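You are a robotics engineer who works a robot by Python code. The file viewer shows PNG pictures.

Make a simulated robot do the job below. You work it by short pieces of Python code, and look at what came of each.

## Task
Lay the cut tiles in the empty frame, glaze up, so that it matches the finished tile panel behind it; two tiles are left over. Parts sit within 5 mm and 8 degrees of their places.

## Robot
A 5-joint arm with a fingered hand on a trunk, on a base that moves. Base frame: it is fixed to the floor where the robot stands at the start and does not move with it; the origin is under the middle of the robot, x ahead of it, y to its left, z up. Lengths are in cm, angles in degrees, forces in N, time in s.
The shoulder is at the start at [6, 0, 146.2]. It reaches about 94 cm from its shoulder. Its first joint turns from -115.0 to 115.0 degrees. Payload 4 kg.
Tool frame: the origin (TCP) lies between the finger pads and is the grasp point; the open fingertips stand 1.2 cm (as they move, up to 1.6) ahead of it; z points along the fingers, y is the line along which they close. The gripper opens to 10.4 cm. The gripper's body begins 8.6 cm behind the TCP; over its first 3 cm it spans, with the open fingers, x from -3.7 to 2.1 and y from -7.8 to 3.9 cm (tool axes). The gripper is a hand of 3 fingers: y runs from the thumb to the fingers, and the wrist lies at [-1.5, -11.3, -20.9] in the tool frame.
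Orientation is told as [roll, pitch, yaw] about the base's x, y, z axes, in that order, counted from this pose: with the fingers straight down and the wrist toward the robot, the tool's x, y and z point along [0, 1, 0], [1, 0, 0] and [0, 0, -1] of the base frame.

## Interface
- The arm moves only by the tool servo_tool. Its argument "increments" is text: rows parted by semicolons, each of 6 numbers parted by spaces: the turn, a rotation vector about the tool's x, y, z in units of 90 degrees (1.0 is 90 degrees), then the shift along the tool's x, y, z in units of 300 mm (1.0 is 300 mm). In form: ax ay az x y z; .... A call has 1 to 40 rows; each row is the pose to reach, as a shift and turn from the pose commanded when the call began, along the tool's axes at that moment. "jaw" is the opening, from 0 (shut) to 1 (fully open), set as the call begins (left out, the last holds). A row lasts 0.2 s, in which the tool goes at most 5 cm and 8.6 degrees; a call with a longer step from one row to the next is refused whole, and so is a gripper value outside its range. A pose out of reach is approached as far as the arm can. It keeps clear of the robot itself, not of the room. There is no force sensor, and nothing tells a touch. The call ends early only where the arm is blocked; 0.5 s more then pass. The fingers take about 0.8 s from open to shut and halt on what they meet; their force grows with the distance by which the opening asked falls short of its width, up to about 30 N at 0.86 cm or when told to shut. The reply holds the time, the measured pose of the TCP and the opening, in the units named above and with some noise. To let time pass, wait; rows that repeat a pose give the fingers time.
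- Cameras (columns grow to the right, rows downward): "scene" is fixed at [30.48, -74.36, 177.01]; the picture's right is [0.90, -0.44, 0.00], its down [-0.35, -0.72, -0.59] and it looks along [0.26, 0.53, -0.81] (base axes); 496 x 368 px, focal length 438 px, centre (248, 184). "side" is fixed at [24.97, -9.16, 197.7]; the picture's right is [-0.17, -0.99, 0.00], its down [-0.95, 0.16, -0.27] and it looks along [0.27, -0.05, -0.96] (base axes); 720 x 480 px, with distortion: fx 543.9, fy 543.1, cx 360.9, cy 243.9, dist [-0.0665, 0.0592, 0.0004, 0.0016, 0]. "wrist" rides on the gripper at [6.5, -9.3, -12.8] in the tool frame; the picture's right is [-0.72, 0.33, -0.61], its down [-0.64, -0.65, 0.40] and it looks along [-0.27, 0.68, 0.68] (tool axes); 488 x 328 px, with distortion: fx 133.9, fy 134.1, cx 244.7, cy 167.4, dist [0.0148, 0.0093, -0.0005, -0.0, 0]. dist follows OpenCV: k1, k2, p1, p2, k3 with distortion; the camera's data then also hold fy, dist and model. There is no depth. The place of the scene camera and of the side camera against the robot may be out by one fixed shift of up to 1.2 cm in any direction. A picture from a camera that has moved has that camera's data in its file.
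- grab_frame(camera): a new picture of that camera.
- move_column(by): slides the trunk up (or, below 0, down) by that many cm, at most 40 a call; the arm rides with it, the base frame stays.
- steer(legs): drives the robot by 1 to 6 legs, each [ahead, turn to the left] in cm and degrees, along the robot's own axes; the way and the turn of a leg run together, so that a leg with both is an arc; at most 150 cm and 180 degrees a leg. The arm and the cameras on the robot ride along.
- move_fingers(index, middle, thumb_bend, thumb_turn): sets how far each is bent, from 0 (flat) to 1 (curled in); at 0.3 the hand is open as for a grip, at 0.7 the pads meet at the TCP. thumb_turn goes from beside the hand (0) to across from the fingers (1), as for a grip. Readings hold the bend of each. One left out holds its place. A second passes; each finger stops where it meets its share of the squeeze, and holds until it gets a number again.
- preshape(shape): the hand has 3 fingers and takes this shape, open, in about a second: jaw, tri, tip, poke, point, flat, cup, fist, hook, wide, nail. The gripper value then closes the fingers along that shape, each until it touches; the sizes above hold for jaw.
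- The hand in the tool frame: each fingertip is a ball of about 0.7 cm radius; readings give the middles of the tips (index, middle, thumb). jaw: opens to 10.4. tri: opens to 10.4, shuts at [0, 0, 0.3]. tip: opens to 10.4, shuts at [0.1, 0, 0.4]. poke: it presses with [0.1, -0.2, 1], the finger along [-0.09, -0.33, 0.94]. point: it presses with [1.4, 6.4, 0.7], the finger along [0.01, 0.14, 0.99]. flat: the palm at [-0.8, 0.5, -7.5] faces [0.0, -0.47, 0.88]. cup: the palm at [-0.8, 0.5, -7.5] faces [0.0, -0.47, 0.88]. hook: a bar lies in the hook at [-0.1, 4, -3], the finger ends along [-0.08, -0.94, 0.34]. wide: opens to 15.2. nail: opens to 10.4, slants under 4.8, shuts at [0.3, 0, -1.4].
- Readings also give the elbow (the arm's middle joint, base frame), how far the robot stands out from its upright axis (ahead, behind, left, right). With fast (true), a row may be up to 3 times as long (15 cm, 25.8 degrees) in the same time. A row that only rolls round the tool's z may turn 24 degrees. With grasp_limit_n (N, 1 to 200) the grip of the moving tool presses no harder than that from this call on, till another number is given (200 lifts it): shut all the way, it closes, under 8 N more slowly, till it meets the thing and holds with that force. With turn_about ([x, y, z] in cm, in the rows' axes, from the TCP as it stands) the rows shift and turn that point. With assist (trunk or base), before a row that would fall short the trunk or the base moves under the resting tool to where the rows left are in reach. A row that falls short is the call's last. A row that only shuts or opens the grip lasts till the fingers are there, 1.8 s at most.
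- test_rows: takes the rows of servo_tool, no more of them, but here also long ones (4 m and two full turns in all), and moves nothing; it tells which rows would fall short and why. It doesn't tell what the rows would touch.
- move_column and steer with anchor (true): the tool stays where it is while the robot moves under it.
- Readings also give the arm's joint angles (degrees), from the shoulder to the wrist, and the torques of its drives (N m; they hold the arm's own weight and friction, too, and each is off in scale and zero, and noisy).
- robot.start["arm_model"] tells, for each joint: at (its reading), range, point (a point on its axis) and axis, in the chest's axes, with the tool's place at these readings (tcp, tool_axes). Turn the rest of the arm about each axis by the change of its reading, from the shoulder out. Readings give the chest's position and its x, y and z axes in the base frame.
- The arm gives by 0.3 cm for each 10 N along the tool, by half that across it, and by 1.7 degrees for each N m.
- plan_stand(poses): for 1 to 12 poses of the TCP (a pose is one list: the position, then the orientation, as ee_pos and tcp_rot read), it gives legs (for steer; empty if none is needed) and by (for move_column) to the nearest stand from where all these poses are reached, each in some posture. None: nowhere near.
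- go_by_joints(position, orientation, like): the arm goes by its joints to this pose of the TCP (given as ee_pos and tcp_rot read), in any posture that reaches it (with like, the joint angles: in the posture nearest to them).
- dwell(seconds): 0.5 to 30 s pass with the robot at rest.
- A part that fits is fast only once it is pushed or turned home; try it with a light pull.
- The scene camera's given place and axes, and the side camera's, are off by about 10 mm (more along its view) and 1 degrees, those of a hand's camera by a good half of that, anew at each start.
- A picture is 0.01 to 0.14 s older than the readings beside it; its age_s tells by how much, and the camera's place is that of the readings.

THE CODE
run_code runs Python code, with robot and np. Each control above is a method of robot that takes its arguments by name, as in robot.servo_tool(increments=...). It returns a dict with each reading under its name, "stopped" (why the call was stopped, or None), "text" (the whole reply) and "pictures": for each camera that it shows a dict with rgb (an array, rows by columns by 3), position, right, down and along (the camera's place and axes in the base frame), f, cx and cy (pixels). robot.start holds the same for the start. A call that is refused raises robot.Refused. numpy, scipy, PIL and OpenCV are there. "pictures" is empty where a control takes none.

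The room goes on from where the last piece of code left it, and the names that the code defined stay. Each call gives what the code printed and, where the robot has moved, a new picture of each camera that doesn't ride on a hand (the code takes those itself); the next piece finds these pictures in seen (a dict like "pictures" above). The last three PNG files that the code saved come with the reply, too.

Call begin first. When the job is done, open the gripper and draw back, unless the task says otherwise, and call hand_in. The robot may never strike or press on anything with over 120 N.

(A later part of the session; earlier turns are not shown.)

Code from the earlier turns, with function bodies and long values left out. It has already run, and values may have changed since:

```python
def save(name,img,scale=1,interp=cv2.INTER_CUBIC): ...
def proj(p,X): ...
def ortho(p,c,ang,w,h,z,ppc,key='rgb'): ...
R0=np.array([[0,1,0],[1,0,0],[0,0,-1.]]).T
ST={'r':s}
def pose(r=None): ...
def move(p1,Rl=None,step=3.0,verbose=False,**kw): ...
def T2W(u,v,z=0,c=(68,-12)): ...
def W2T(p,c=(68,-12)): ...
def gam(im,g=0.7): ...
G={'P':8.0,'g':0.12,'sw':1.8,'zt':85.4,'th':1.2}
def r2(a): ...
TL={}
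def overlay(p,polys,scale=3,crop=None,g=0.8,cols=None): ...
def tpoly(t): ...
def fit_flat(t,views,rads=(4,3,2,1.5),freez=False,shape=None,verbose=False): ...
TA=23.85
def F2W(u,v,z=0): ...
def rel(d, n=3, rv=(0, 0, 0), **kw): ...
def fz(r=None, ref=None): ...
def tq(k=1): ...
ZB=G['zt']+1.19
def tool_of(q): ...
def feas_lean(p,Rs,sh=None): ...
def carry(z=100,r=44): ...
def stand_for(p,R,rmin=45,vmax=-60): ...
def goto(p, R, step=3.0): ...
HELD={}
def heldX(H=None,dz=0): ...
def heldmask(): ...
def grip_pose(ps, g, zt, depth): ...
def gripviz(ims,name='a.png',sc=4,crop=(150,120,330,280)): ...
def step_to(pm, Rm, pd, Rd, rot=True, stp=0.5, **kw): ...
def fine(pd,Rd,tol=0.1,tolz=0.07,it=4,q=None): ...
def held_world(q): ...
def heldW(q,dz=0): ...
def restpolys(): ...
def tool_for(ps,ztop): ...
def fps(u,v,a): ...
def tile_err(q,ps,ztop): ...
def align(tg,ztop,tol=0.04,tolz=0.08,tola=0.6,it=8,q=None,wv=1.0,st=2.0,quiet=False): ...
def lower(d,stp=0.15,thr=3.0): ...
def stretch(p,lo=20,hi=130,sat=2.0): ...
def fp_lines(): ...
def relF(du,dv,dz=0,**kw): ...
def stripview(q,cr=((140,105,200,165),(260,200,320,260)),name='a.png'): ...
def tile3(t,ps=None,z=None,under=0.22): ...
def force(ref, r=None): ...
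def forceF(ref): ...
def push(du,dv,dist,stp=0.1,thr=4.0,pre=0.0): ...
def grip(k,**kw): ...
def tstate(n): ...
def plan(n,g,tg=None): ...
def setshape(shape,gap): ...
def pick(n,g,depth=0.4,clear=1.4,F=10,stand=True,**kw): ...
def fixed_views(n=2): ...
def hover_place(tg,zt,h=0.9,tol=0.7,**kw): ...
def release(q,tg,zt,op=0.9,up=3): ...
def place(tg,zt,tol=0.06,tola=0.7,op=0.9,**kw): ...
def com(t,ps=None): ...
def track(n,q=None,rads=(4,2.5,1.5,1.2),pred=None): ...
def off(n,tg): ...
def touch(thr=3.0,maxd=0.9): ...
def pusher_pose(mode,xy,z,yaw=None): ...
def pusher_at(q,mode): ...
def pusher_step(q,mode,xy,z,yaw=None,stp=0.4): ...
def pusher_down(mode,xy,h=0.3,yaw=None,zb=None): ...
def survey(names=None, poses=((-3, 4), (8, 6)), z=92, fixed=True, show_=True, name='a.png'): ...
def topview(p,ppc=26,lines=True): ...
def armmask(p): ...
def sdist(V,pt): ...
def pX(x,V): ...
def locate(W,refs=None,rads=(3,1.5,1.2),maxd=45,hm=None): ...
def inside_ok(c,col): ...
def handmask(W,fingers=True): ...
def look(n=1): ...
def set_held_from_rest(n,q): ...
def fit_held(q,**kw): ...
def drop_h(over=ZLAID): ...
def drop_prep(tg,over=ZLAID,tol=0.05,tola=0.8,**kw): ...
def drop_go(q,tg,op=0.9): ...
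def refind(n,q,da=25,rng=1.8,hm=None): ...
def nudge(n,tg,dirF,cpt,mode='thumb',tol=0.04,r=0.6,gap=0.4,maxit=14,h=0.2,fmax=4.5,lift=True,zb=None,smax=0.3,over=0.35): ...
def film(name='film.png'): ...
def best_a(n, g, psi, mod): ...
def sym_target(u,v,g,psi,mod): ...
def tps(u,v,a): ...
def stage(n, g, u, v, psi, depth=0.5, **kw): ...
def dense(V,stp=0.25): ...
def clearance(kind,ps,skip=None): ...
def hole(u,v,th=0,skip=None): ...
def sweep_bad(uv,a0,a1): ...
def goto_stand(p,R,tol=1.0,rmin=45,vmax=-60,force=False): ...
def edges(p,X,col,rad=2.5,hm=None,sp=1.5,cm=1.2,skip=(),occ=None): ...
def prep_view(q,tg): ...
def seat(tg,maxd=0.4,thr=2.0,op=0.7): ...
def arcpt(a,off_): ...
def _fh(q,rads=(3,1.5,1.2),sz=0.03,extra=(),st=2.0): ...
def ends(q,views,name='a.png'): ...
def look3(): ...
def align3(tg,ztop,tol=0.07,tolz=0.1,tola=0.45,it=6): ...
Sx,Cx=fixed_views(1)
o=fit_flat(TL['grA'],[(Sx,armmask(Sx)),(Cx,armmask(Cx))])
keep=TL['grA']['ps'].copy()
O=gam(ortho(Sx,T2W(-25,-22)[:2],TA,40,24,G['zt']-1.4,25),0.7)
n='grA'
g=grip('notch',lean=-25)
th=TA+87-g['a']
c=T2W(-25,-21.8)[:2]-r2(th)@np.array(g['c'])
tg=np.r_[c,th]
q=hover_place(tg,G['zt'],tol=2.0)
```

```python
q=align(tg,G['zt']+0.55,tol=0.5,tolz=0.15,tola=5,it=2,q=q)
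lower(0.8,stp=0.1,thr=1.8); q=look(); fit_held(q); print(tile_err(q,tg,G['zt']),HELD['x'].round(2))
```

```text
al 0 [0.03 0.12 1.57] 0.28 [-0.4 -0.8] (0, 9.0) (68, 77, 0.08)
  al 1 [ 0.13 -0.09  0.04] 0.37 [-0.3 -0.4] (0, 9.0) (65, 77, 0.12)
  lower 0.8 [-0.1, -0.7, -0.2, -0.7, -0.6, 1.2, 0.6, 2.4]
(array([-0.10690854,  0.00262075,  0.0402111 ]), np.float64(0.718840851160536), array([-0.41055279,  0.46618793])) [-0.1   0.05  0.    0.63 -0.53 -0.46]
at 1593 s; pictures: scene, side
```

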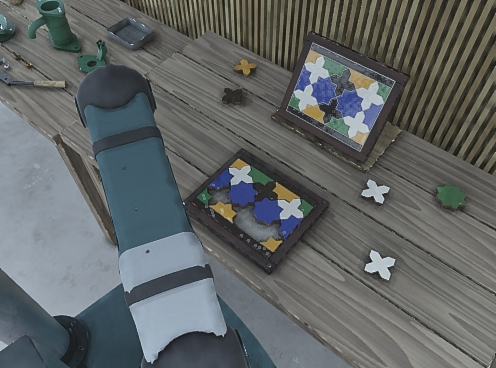

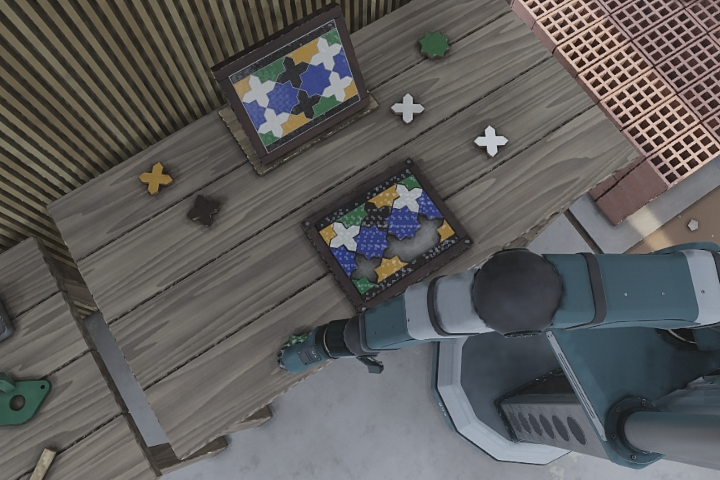

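```python
q2=release(q,tg,G['zt']); TL['grA']['z']=None; print(tstate('grA'))
carry(); Sx,Cx=fixed_views(2)
o=fit_flat(TL['grA'],[(Sx,armmask(Sx)),(Cx,armmask(Cx))]); print(W2T(o[0][:2]),o[0][2]-TL['grA']['ps'][2],o[1:]); TL['grA']['ps']=o[0][:3]; print(tstate('grA'))
n='w3'; g=grip('cross',lean=-12); g['a']=best_a(n,g,14,90); th=90*round((45+90-g['a'])/90); tg=hole(-8,-4,th); plan(n,g,tg)
uv=proj(Sx,np.r_[TL['grA']['ps'][:2],G['zt']]).astype(int); save('a.png',overlay(Sx,[tpoly(TL['grA'])],8,(uv[0]-40,uv[1]-40,uv[0]+40,uv[1]+40),0.7))
```

```text
after release moved [-0.01  0.2 ] 0.39 off target [-0.1  0.2] 1.11 65 0.06
('grA', array([-25.18, -23.09]), np.float64(88.1), array([-28.69, -10.85]), np.float64(88.0))
[-25.04582526 -23.36851461] -0.20326807108690303 (78, np.float64(0.12830170038990263))
('grA', array([-25.05, -23.37]), np.float64(87.9), array([-28.56, -11.13]), np.float64(87.8))
hole -8.05 -4.05 0.2 {'blueA': 0.12, 'orB': 0.1, 'qgB': 0.11, 'stB': 0.19, 'w1': 0.41, 's2': 0.22}
w3 pick: az -1 base [ 35. -60.] reach 46 | place: az 31 base [ 22. -61.] reach 45
at 1602 s; pictures: scene, side, a.png
```

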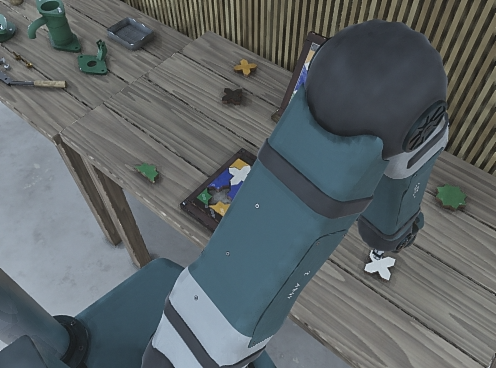

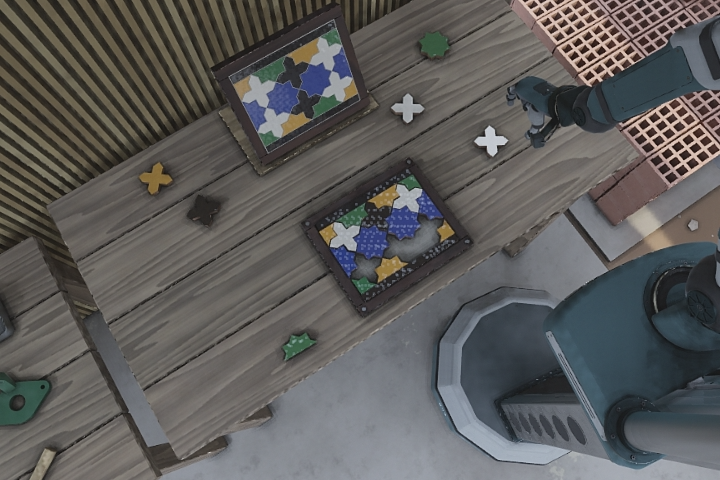

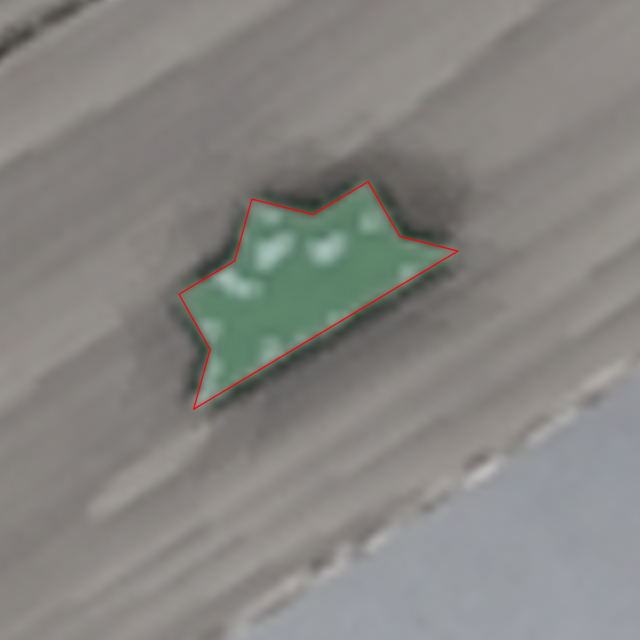

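```python
g=grip('cross',lean=-16.5); g['a']=best_a(n,g,14,90); plan(n,g,tg)
q=pick(n,g,depth=0.3)
q=drop_prep(tg,tol=0.06); prep_view(q,tg)
```

```text
w3 pick: az -6 base [ 30. -60.] reach 46 | place: az 25 base [ 18. -64.] reach 45
stay -1.25 34.8
seen at [-0.04  0.03 -0.06] 62 0.06
fine 1 [-0.05  0.02 -0.18] (180, 0.16)
fine 2 [ 0.03 -0.06 -0.02] (147, 0.15)
moved by [-0.04  0.07 -0.06] 48 0.07
gap 3.66 3.26 [[0.06, 2.33, 0.38], [-0.9, -0.21, -5.8], [0.01, -2.47, 0.32]] in hand [ 0.02  0.02  0.01  1.21 -0.26 -0.31] (54, 72, 0.1)
stand [ 17.6 -64.3] head 24.6 lean 0.04 reach 46.8
in hand [-0.01 -0.   -0.    0.05 -0.32  0.57] (48, 77, 0.17)
  al 0 [0.07 0.14 1.4 ] -0.66 [ 0.6 -1.1] (399, 0.13) (49, 77, 0.18)
  al 1 [-0.12 -0.18 -0.  ] 0.37 [ 1.  -0.7] (352, 0.14) (54, 78, 0.11)
  al 2 [-0.03  0.05  0.08] 0.73 [ 0.5 -0.6] (368, 0.13) (52, 75, 0.11)
  al 0 [-0.02  0.04  0.48] 0.51 [ 0.6 -0.4] (368, 0.13) (53, 76, 0.12)
  al 1 [-0.04  0.02  0.09] 0.77 [0.7 0. ] (359, 0.13) (53, 76, 0.12)
  al 2 [0.1  0.08 0.07] -0.35 [0.9 0.7] (354, 0.14) (50, 76, 0.11)
  al 3 [0.05 0.06 0.08] 0.56 [0.2 0.2] (348, 0.15) (55, 77, 0.1)
  al 4 [0.02 0.06 0.07] 0.92 [-0.   0.3] (352, 0.13) (54, 74, 0.1)
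  al 5 [ 0.01 -0.03  0.04] 0.64 [0.8 1.9] (355, 0.14) (61, 74, 0.11)
force [2.1 2.9 3.4]
at 1632 s; pictures: scene, side, pick.png, a.png
```

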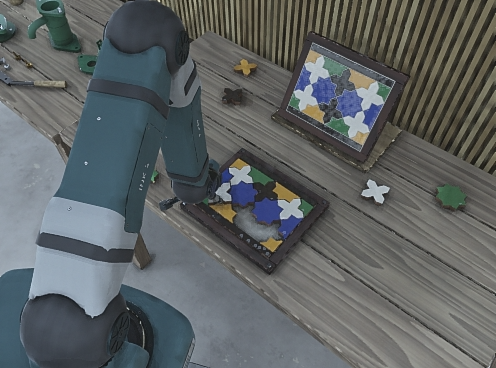

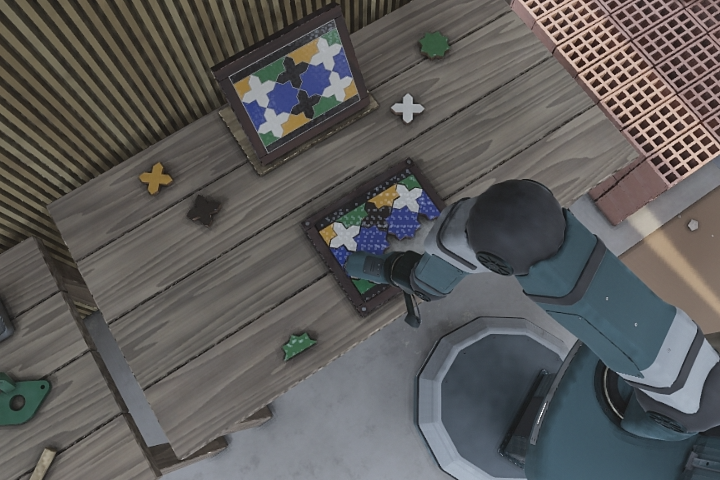

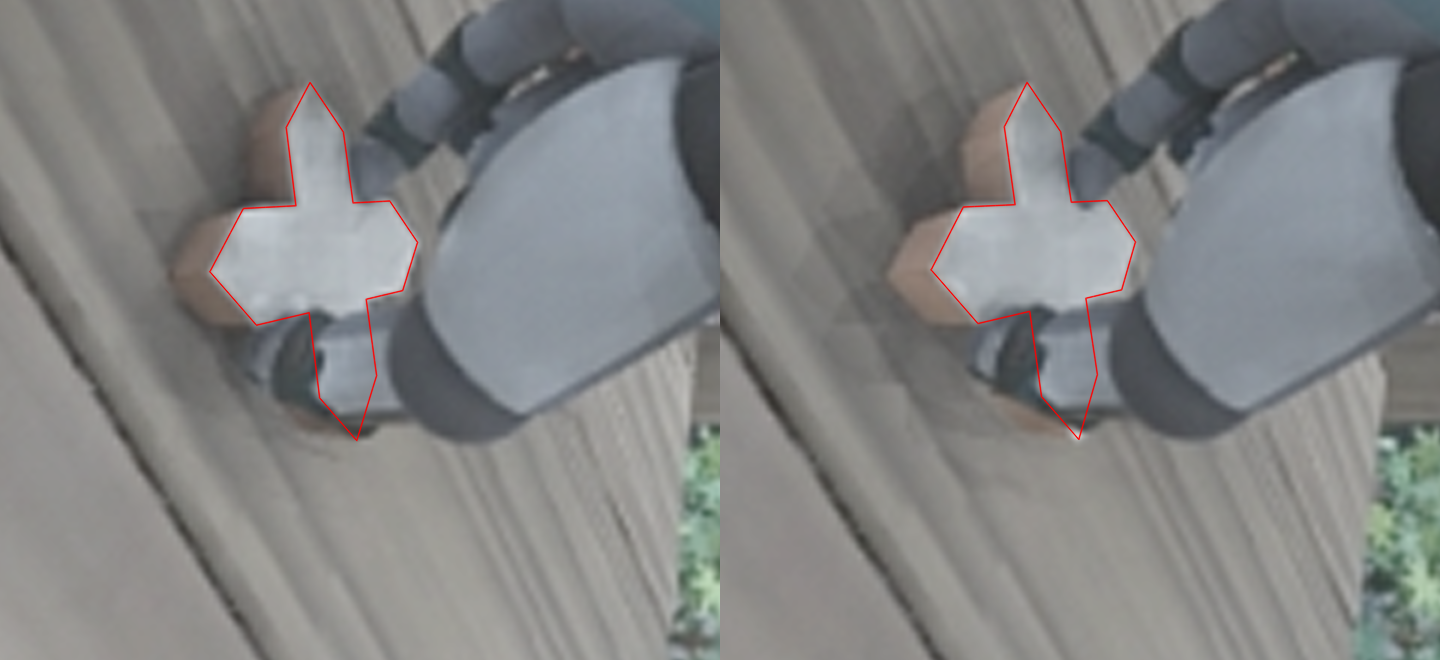

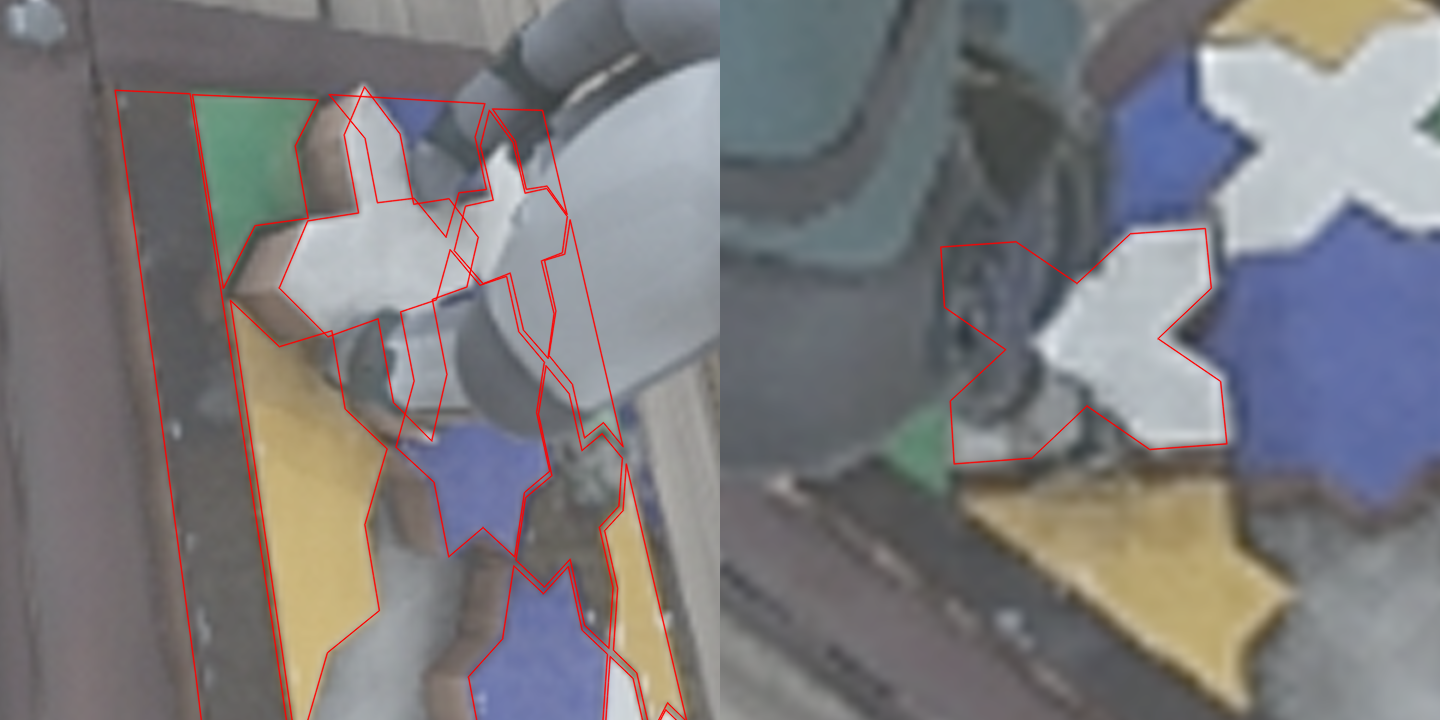

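```python
q=seat(tg,maxd=0)
```

```text
before release [ 0.01 -0.04  1.18] 0.58 [0.9 2. ] tcp z 87.95
seated: dz -0.05 off [-0.06 -0.  ] 1.4 80 0.11
at 1636 s; pictures: scene, side, place.png
```

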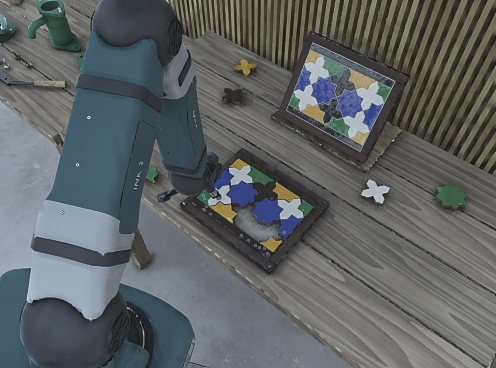

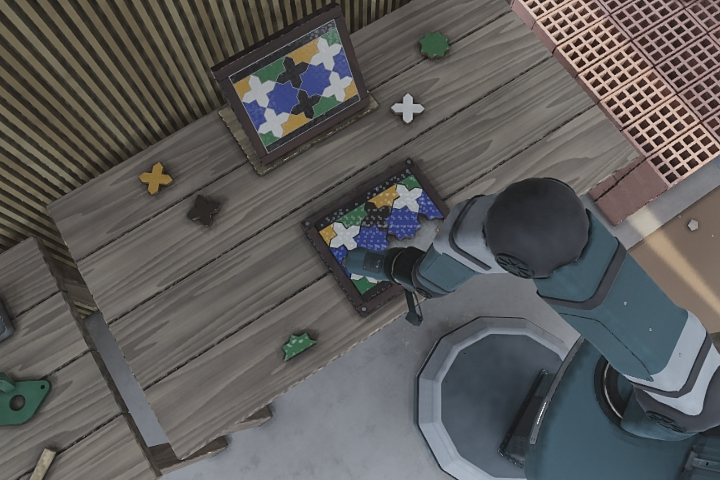

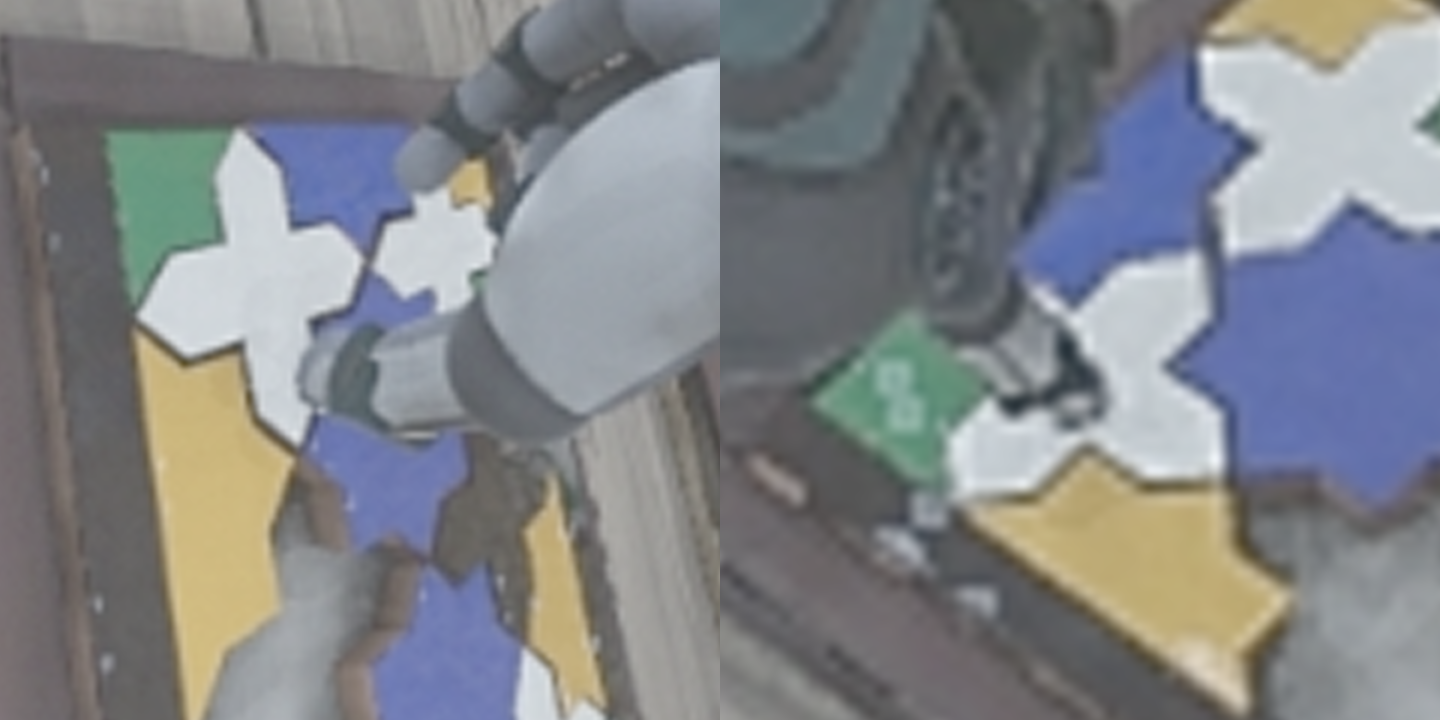

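```python
rel((0,0,2),n=3)
views=survey(names=['blueA','orB','qgB','stB','stA','blueB','qoB','w3','w1','w2'],poses=((4,-2),(14,-1)),z=93)
for l2 in (29,31,33): plan('grA',grip('notch',lean=l2,a=-90),fps(3.97,-8.11,90))
```

```text
blueA [-12.2   -0.03] -0.4 changed [ 0.01  0.03 -0.38] 241 0.14
orB [-3.95 -8.17] 90.3 changed [-0.03 -0.14  0.79] 288 0.13
qgB [-12.03  -8.17] 0.3 changed [0.02 0.02 0.08] 116 0.16
stB [-3.98  0.07] 0.3 changed [ 0.02 -0.02 -0.13] 265 0.12
stA [ 4.01 -0.02] -45.3 changed [ 0.03 -0.01 -0.27] 196 0.12
blueB [12.   -0.02] -180.0 changed [0.01 0.01 0.1 ] 131 0.12
qoB [11.94 -8.07] 90.7 changed [0.03 0.02 0.6 ] 98 0.12
w3 [-8.1 -4.1] 91.4 changed [ 0.   -0.01 -0.24] 277 0.12
w1 [-8.02  4.15] 2.1 changed [0.01 0.03 0.25] 246 0.16
w2 [8.01 3.98] -0.1 changed [-0.01  0.01  0.19] 131 0.17
grA pick: az -60 base [-84. -60.] reach 60 | place: az -58 base [-52. -60.] reach 62
grA pick: az -59 base [-81. -60.] reach 56 | place: az -56 base [-48. -60.] reach 58
grA pick: az -57 base [-77. -60.] reach 53 | place: az -55 base [-45. -60.] reach 55
at 1640 s; pictures: scene, side, a.png
```

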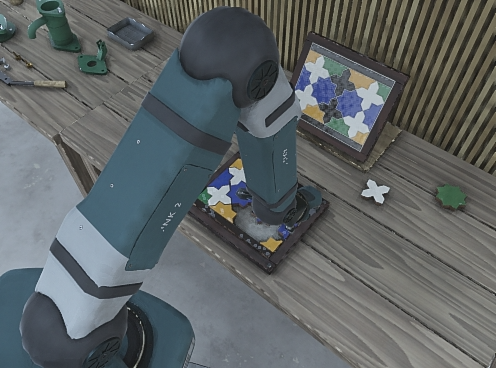

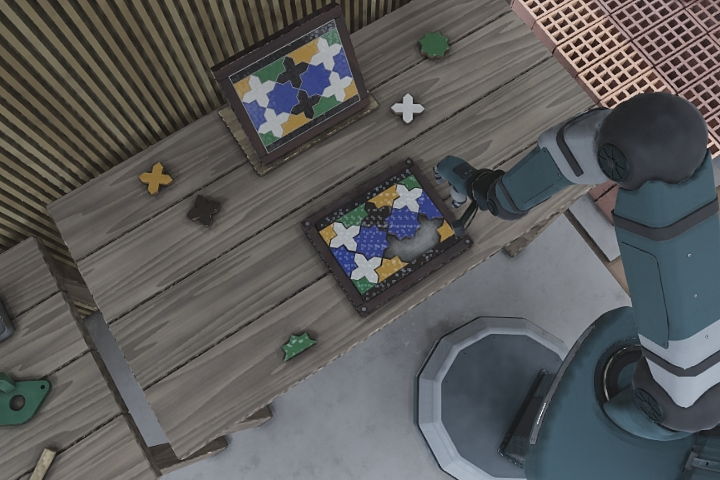

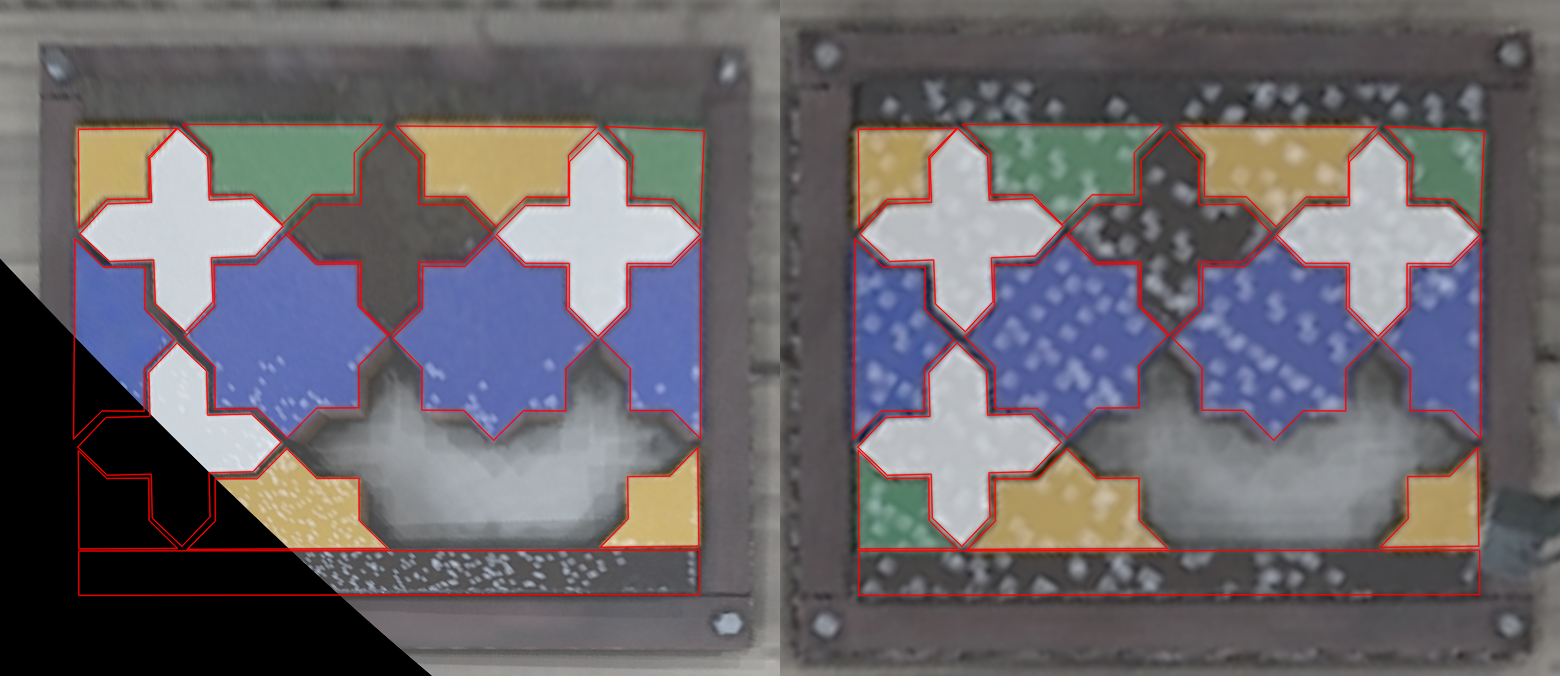

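```python
n='grA'; g=grip('notch',lean=32,a=-90); tg=fps(4.0,-8.10,90); plan(n,g,tg)
q=pick(n,g,depth=0.4); save('b.png',q['rgb'])
```

```text
grA pick: az -58 base [-79. -60.] reach 54 | place: az -56 base [-46. -60.] reach 56
stand [-77.8 -59.6] head -55.2 lean -0.13 reach 58.8
seen at [-0.02  0.04  0.13] 49 0.07
fine 1 [ 0.09 -0.02  0.01] (424, 0.17)
fine 2 [0.04 0.06 0.  ] (389, 0.18)
moved by [-0.2   0.15  1.01] 41 0.1
gap 4.88 4.86 [[-0.06, 2.86, 0.39], [-0.85, -0.35, -5.92], [-0.01, -3.63, 0.33]] in hand [-0.04  0.04  0.05  0.11 -0.03  0.11] (60, 85, 0.12)
at 1667 s; pictures: scene, side, pick.png, b.png
```

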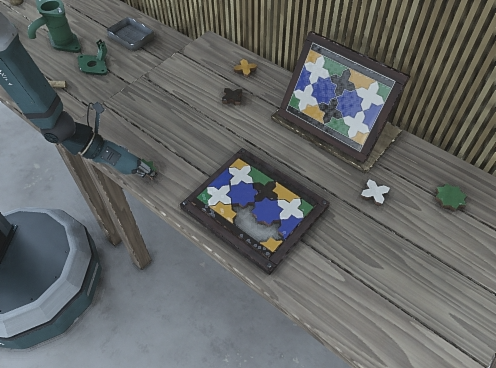

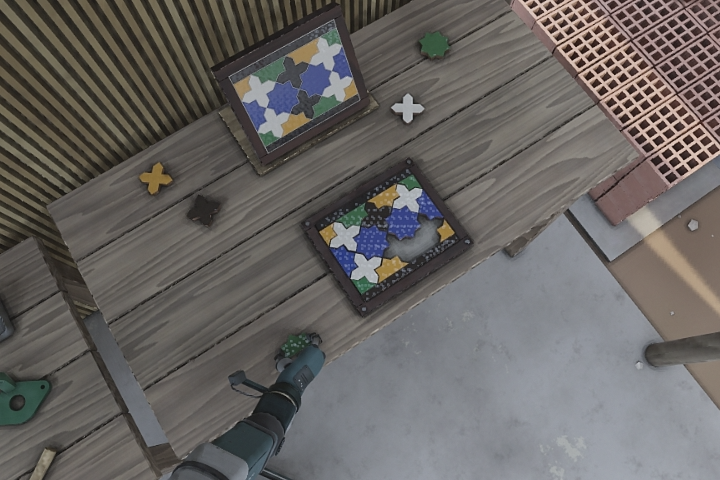

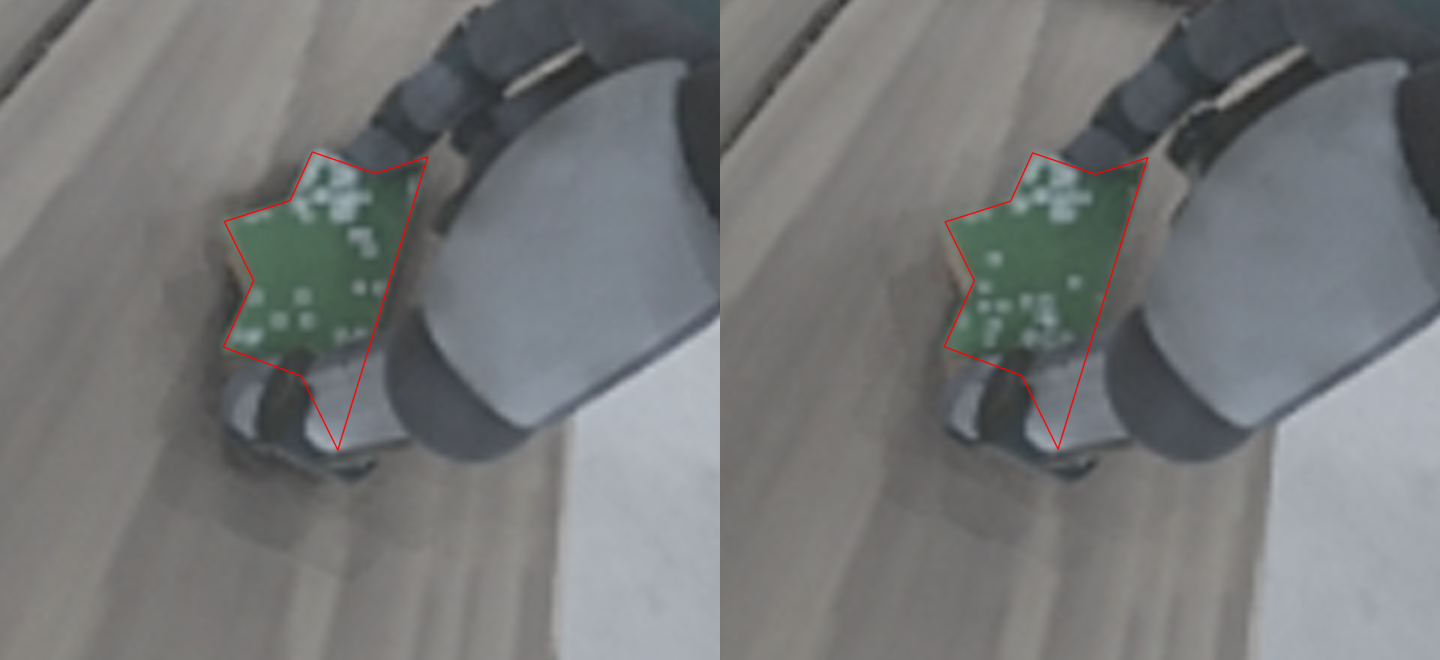

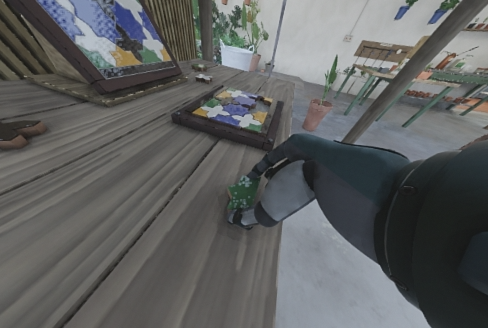

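```python
HELD['sig']=[0.1,0.1,0.03,0.7,1.2,1.5]
pd,Rd=tool_for(tg,ZB+1.0); goto_stand(pd,Rd,tol=0.7); goto(pd+[0,0,6],Rd); goto(pd+[0,0,1.2],Rd,step=1.5)
q=look(); x=fit_held(q); print(x.round(2),HELD['fit'],ST['r']['finger_gap']); assert ST['r']['finger_gap']>4.5
q=align(tg,ZB+1.7,tol=0.08,tolz=0.12,tola=0.7,it=4,q=q); ref=tq(1)
Sx,Cx=fixed_views(1); uv=proj(Sx,np.r_[tg[:2],ZB]).astype(int)
save('a.png',np.hstack([overlay(q,[heldW(q)]+restpolys(),6,(180,150,300,270),0.6),overlay(Sx,[heldW(q)],12,(uv[0]-30,uv[1]-30,uv[0]+30,uv[1]+30),0.6)]))
```

```text
stand [-49.1 -59.7] head -61.2 lean -0.01 reach 64.0
[-0.02  0.09 -0.    0.06  0.04 -0.31] (16, 85, 0.11) 4.76
  al 0 [-0.18  0.03  0.31] 0.64 [-0.2  0. ] (984, 0.15) (16, 85, 0.11)
  al 1 [ 0.03  0.05 -0.02] -0.01 [-0.2 -0.5] (959, 0.15) (12, 85, 0.09)
at 1681 s; pictures: scene, side, a.png
```

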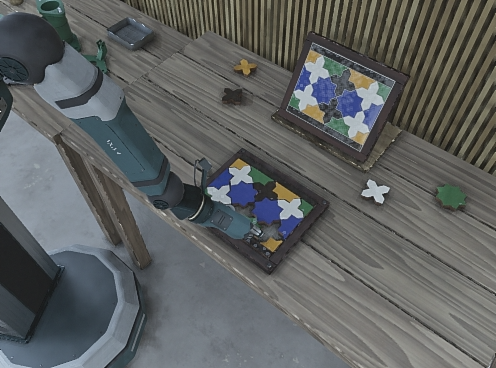

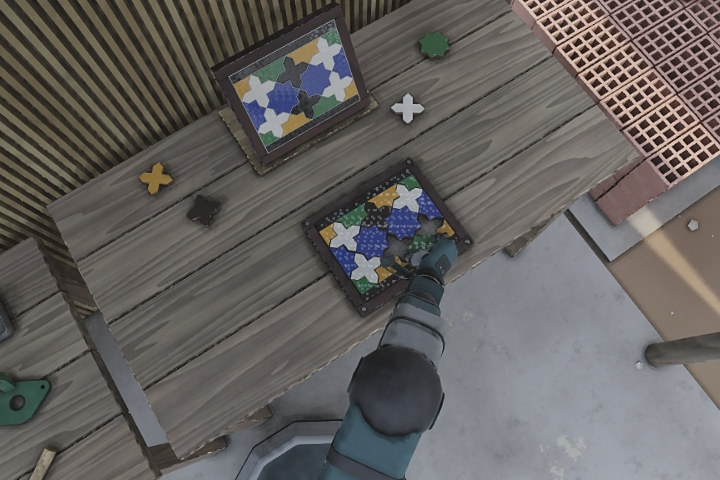

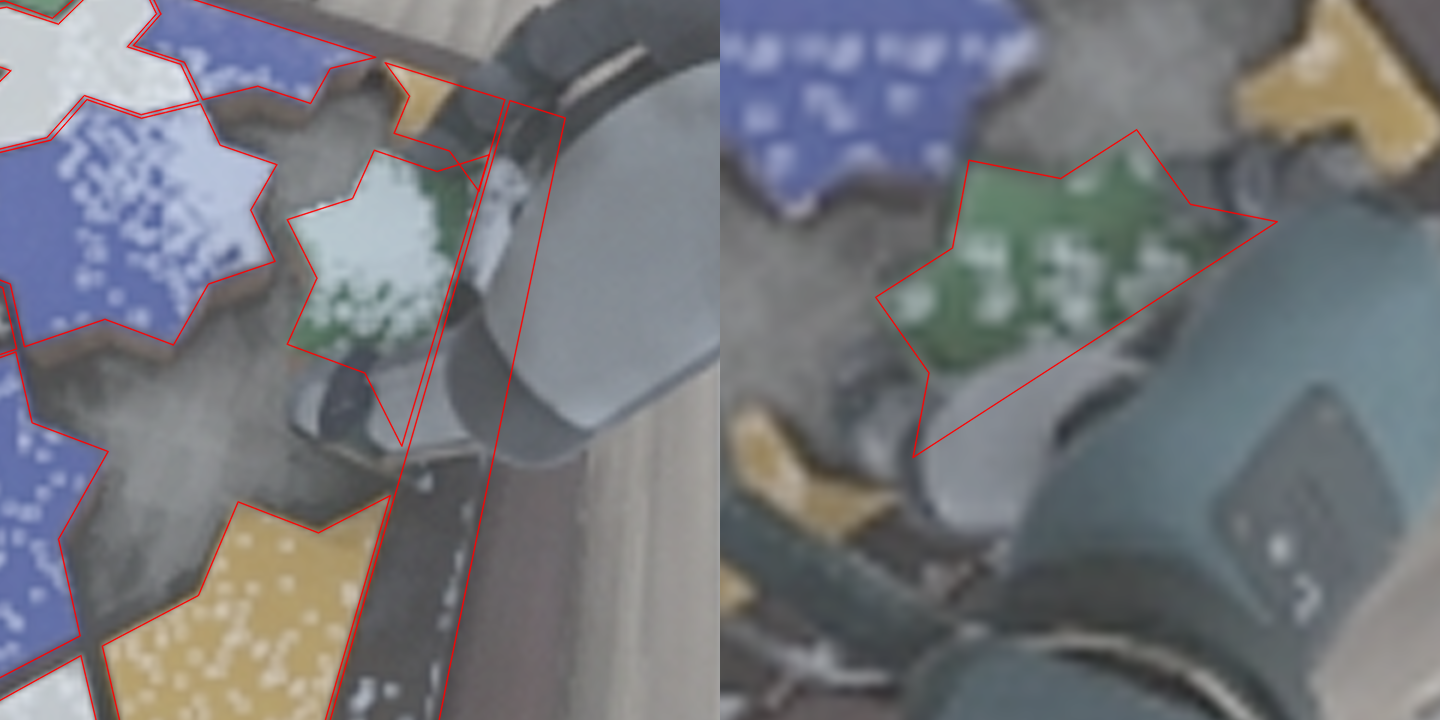

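```python
tg=fps(4.03,-8.10,90)
q=align(tg,ZB+0.9,tol=0.08,tolz=0.12,tola=0.7,it=3,q=q); print(forceF(ref).round(1))
q=align(tg,ZB+0.45,tol=0.08,tolz=0.12,tola=0.7,it=2,q=q); f=forceF(ref); print(f.round(1)); assert f[2]<3
q=align(tg,ZB+0.10,tol=0.06,tolz=0.09,tola=0.7,it=5,q=q); print(forceF(ref).round(1))
X=heldW(q); q2=release(q,tg,ZB,op=0.8)
gripviz([(q,[X]),(q2,[tpoly(TL['grA'])])],name='place.png',crop=(170,140,310,280),sc=5.5); print(tstate('grA'))
```

```text
al 0 [0.   0.06 0.78] 0.05 [-0.2 -0.6] (959, 0.15) (13, 85, 0.09)
  al 1 [0.09 0.06 0.03] 0.46 [-0.5 -0.6] (949, 0.15) (24, 85, 0.12)
  al 2 [-0.1  -0.09  0.  ] -0.22 [-0.  -0.9] (953, 0.14) (17, 85, 0.16)
  al 3 [ 0.   -0.03 -0.03] -0.86 [ 0.3 -0.9] (958, 0.16) (19, 85, 0.12)
[ 2.5  1.6 -2.9]
  al 0 [ 0.   -0.03  0.41] -0.85 [ 0.3 -0.9] (958, 0.16) (19, 85, 0.13)
  al 1 [0.02 0.   0.09] 0.35 [-0.1  0.2] (953, 0.14) (20, 85, 0.08)
[ 3.7  2.4 -4.4]
  al 0 [0.02 0.   0.44] 0.37 [-0.1  0.2] (953, 0.14) (20, 85, 0.09)
  al 1 [-0.04  0.09 -0.03] 0.24 [-0.   0.3] (969, 0.14) (20, 86, 0.08)
  al 2 [-0.04  0.01 -0.07] 0.85 [-0.3  0.2] (967, 0.15) (19, 86, 0.11)
  al 3 [ 0.02  0.02 -0.07] -0.58 [ 0.1 -0.9] (948, 0.16) (23, 85, 0.13)
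[ 1.1 -0.1 -0.5]
after release moved [-0.04  0.05] 0.63 off target [-0.03  0.07] 0.06 23 0.13
('grA', array([  7.5 , -20.24]), np.float64(90.1), array([ 4.  , -8.03]), np.float64(90.1))
at 1688 s; pictures: scene, side, place.png
```

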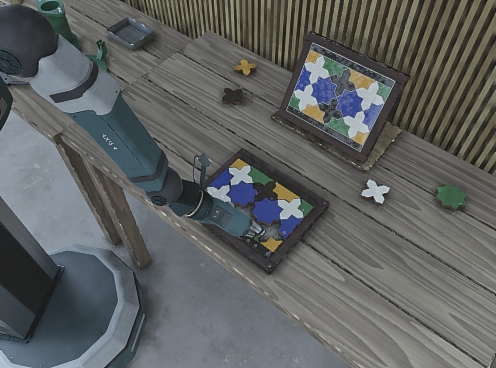

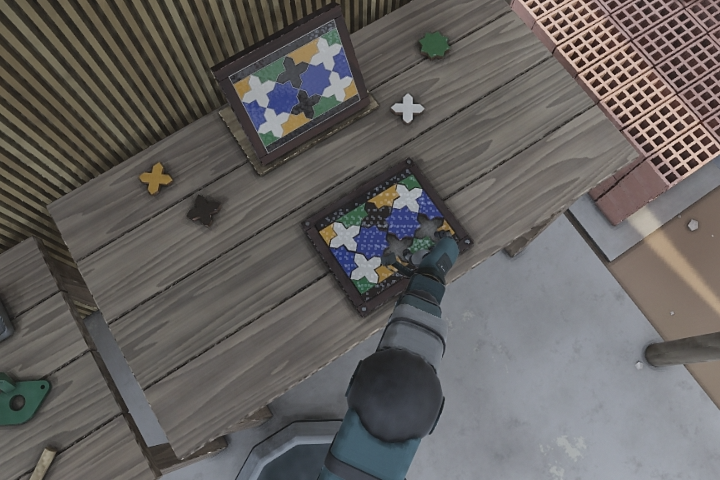

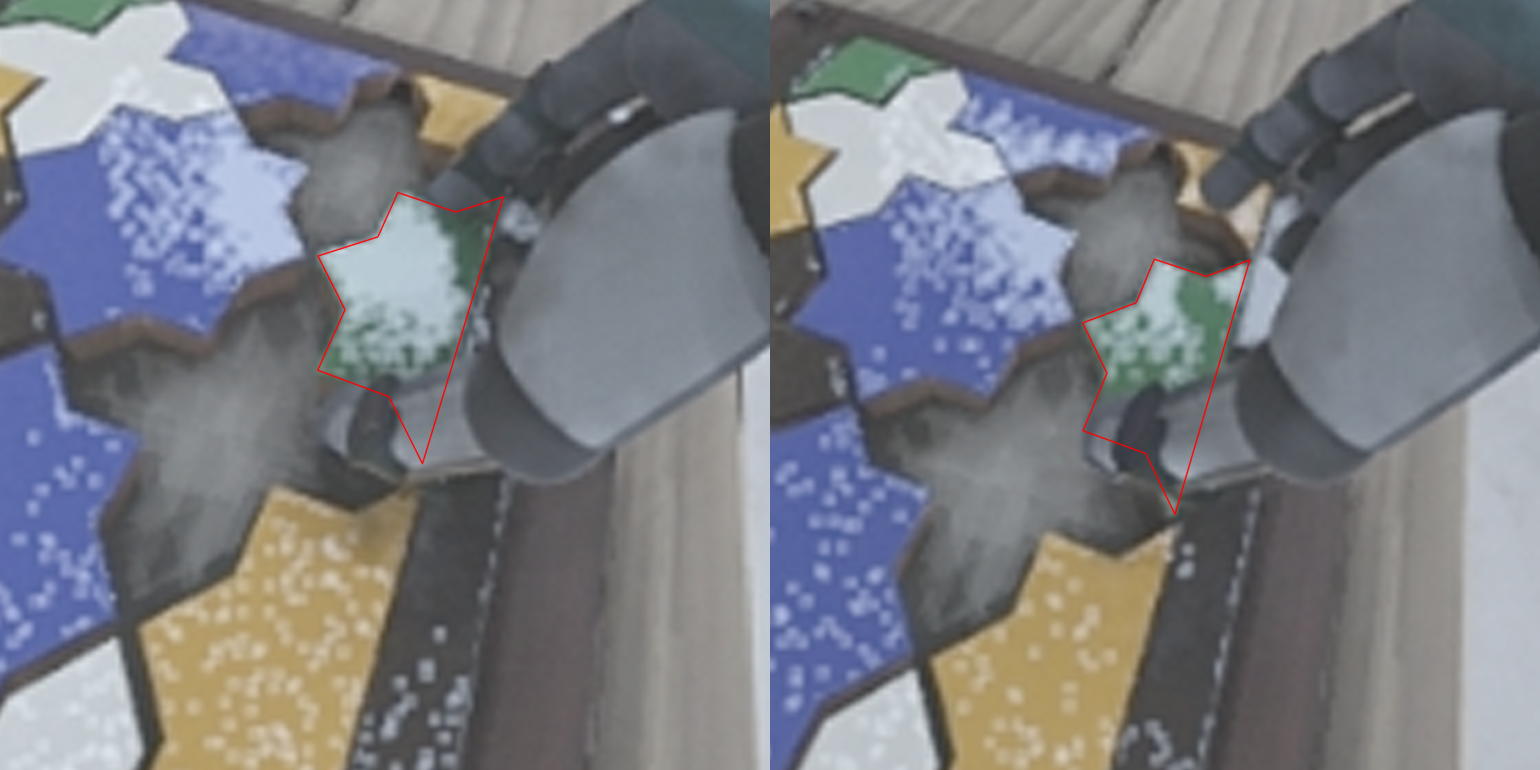

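```python
rel((0,0,3),n=4)
move(F2W(4,-6,94),Rl=R0)
views=survey(names=['orB','stB','stA','blueB','qoB','grA'],poses=((6,-7),(11,-7.5)),z=93)
for ln in (-10,-15,-20):
    n='k1'; g=grip('cross',lean=ln); g['a']=best_a(n,g,33,90); th=90*round((45+90-g['a'])/90); tg=hole(0,-4,th); plan(n,g,tg)
for ln in (0,-8,-15):
    n='w4'; g=grip('cross',lean=ln); g['a']=best_a(n,g,10,90); th=90*round((45+90-g['a'])/90); tg=hole(8,-4,th); plan(n,g,tg)
```

```text
move err [-0.06  0.04 -0.46] [ 0.22 -0.02 -0.12]
orB [-3.94 -8.17] 90.3 changed [ 0.   -0.01  0.01] 389 0.13
stB [-3.98  0.07] 0.3 changed [ 0.01  0.01 -0.05] 357 0.11
stA [ 4.02 -0.01] -45.2 changed [ 0.02 -0.01  0.11] 210 0.14
blueB [12.02 -0.02] 179.8 changed [ 0.01 -0.01 -0.17] 126 0.12
qoB [11.94 -8.08] 90.4 changed [-0.01 -0.   -0.25] 46 0.13
grA [ 3.91 -8.08] 89.1 changed [-0.08  0.06 -1.  ] 161 0.11
hole 0.0 -4.0 -0.2 {'orB': 0.06, 'grA': 0.06, 'stA': 0.12, 'stB': 0.1, 'w3': 0.28, 'k2': 0.2, 's2': 0.26}
k1 pick: az 20 base [  1. -60.] reach 73 | place: az 32 base [ 32. -60.] reach 46
hole 0.0 -4.0 -0.2 {'orB': 0.06, 'grA': 0.06, 'stA': 0.12, 'stB': 0.1, 'w3': 0.28, 'k2': 0.2, 's2': 0.26}
k1 pick: az 15 base [ -8. -60.] reach 70 | place: az 27 base [ 27. -63.] reach 45
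hole 0.0 -4.0 -0.2 {'orB': 0.06, 'grA': 0.06, 'stA': 0.12, 'stB': 0.1, 'w3': 0.28, 'k2': 0.2, 's2': 0.26}
k1 pick: az 9 base [-15. -60.] reach 68 | place: az 21 base [ 22. -66.] reach 45
hole 7.97 -4.04 -0.5 {'blueB': 0.15, 'grA': 0.13, 'qoB': 0.09, 'stA': 0.09, 'w2': 0.19, 's2': 0.21}
w4 pick: az 10 base [ 38. -60.] reach 65 | place: az 45 base [ 57. -60.] reach 56
hole 7.97 -4.04 -0.5 {'blueB': 0.15, 'grA': 0.13, 'qoB': 0.09, 'stA': 0.09, 'w2': 0.19, 's2': 0.21}
w4 pick: az -0 base [ 25. -60.] reach 64 | place: az 35 base [ 42. -60.] reach 47
hole 7.97 -4.04 -0.5 {'blueB': 0.15, 'grA': 0.13, 'qoB': 0.09, 'stA': 0.09, 'w2': 0.19, 's2': 0.21}
w4 pick: az -8 base [ 14. -60.] reach 64 | place: az 26 base [ 35. -63.] reach 45
at 1693 s; pictures: scene, side, a.png
```

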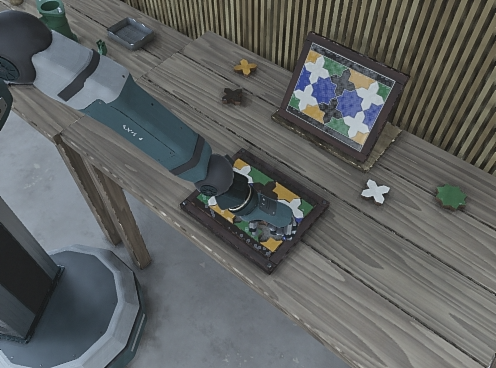

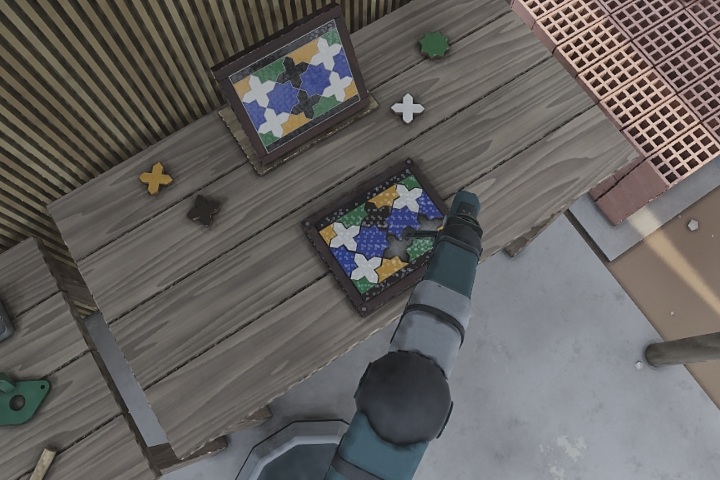

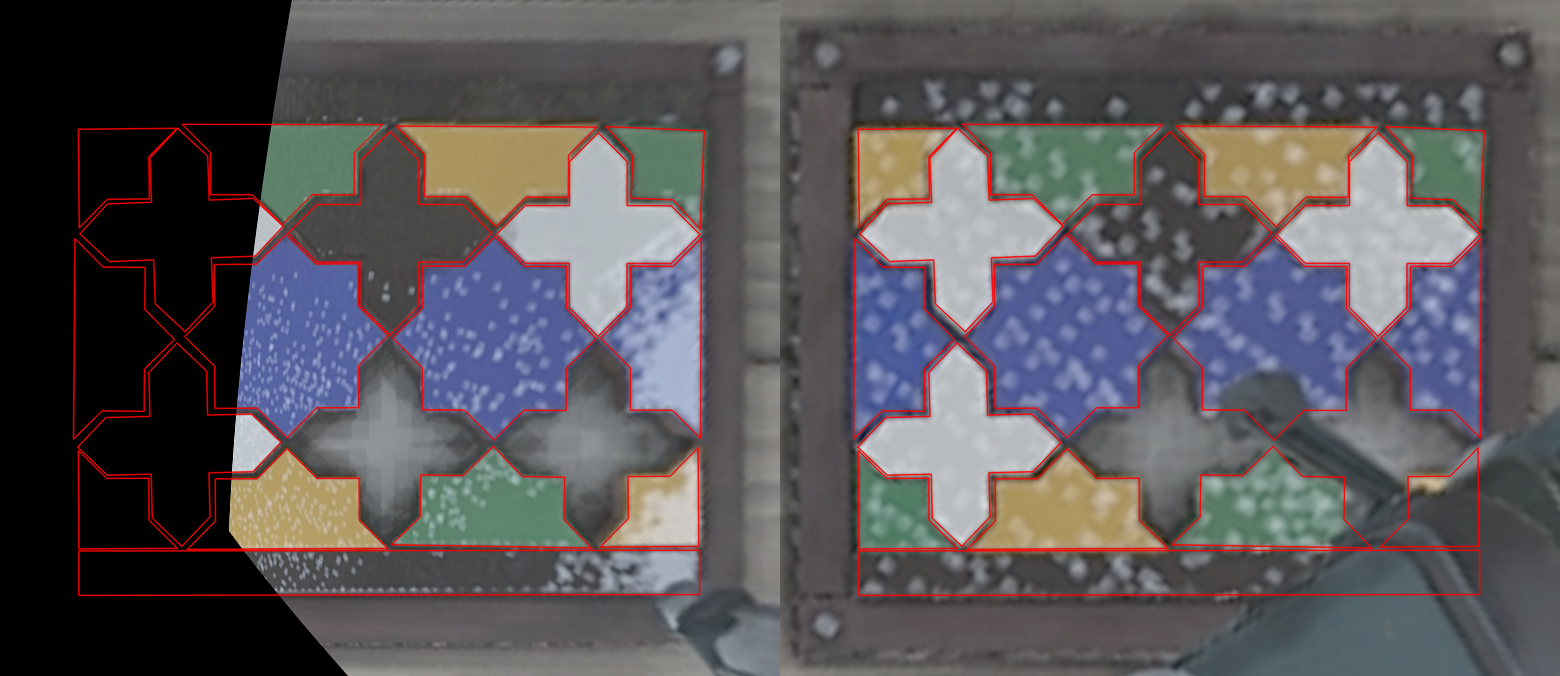

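```python
n='k1'; Sx,Cx=fixed_views(2); o=fit_flat(TL[n],[(Sx,armmask(Sx)),(Cx,armmask(Cx))]); print(tstate(n),W2T(o[0][:2]),o[0][2]-TL[n]['ps'][2],o[1:])
g=grip('cross',lean=-11); g['a']=best_a(n,g,33,90); th=90*round((45+90-g['a'])/90); tg=hole(0,-4,th); plan(n,g,tg)
q=pick(n,g,depth=0.3); save('b.png',q['rgb'])
```

```text
('k1', array([-27.02,  14.27]), np.float64(-12.2), array([-30.49,  26.52]), np.float64(-12.3)) [-27.03721898  14.30103   ] -0.15763021022422663 (32, np.float64(0.09223182465087658))
hole 0.0 -4.0 -0.2 {'orB': 0.06, 'grA': 0.06, 'stA': 0.12, 'stB': 0.1, 'w3': 0.28, 'k2': 0.2, 's2': 0.26}
k1 pick: az 19 base [ -1. -60.] reach 72 | place: az 31 base [ 31. -60.] reach 45
stand [ -0.7 -60.2] head 22.2 lean -0.13 reach 72.9
seen at [ 0.05  0.08 -0.01] 45 0.04
fine 1 [0.05 0.19 0.06] (86, 0.15)
fine 4 [-0.01  0.07  0.11] (55, 0.17)
moved by [ 0.03 -0.02 -0.7 ] 44 0.14
gap 3.19 3.16 [[0.02, 2.26, 0.43], [-0.83, -0.26, -5.81], [-0.01, -2.49, 0.3]] in hand [-0.02  0.02  0.01  0.06 -0.56 -0.66] (72, 72, 0.08)
at 1719 s; pictures: scene, side, pick.png, b.png
```

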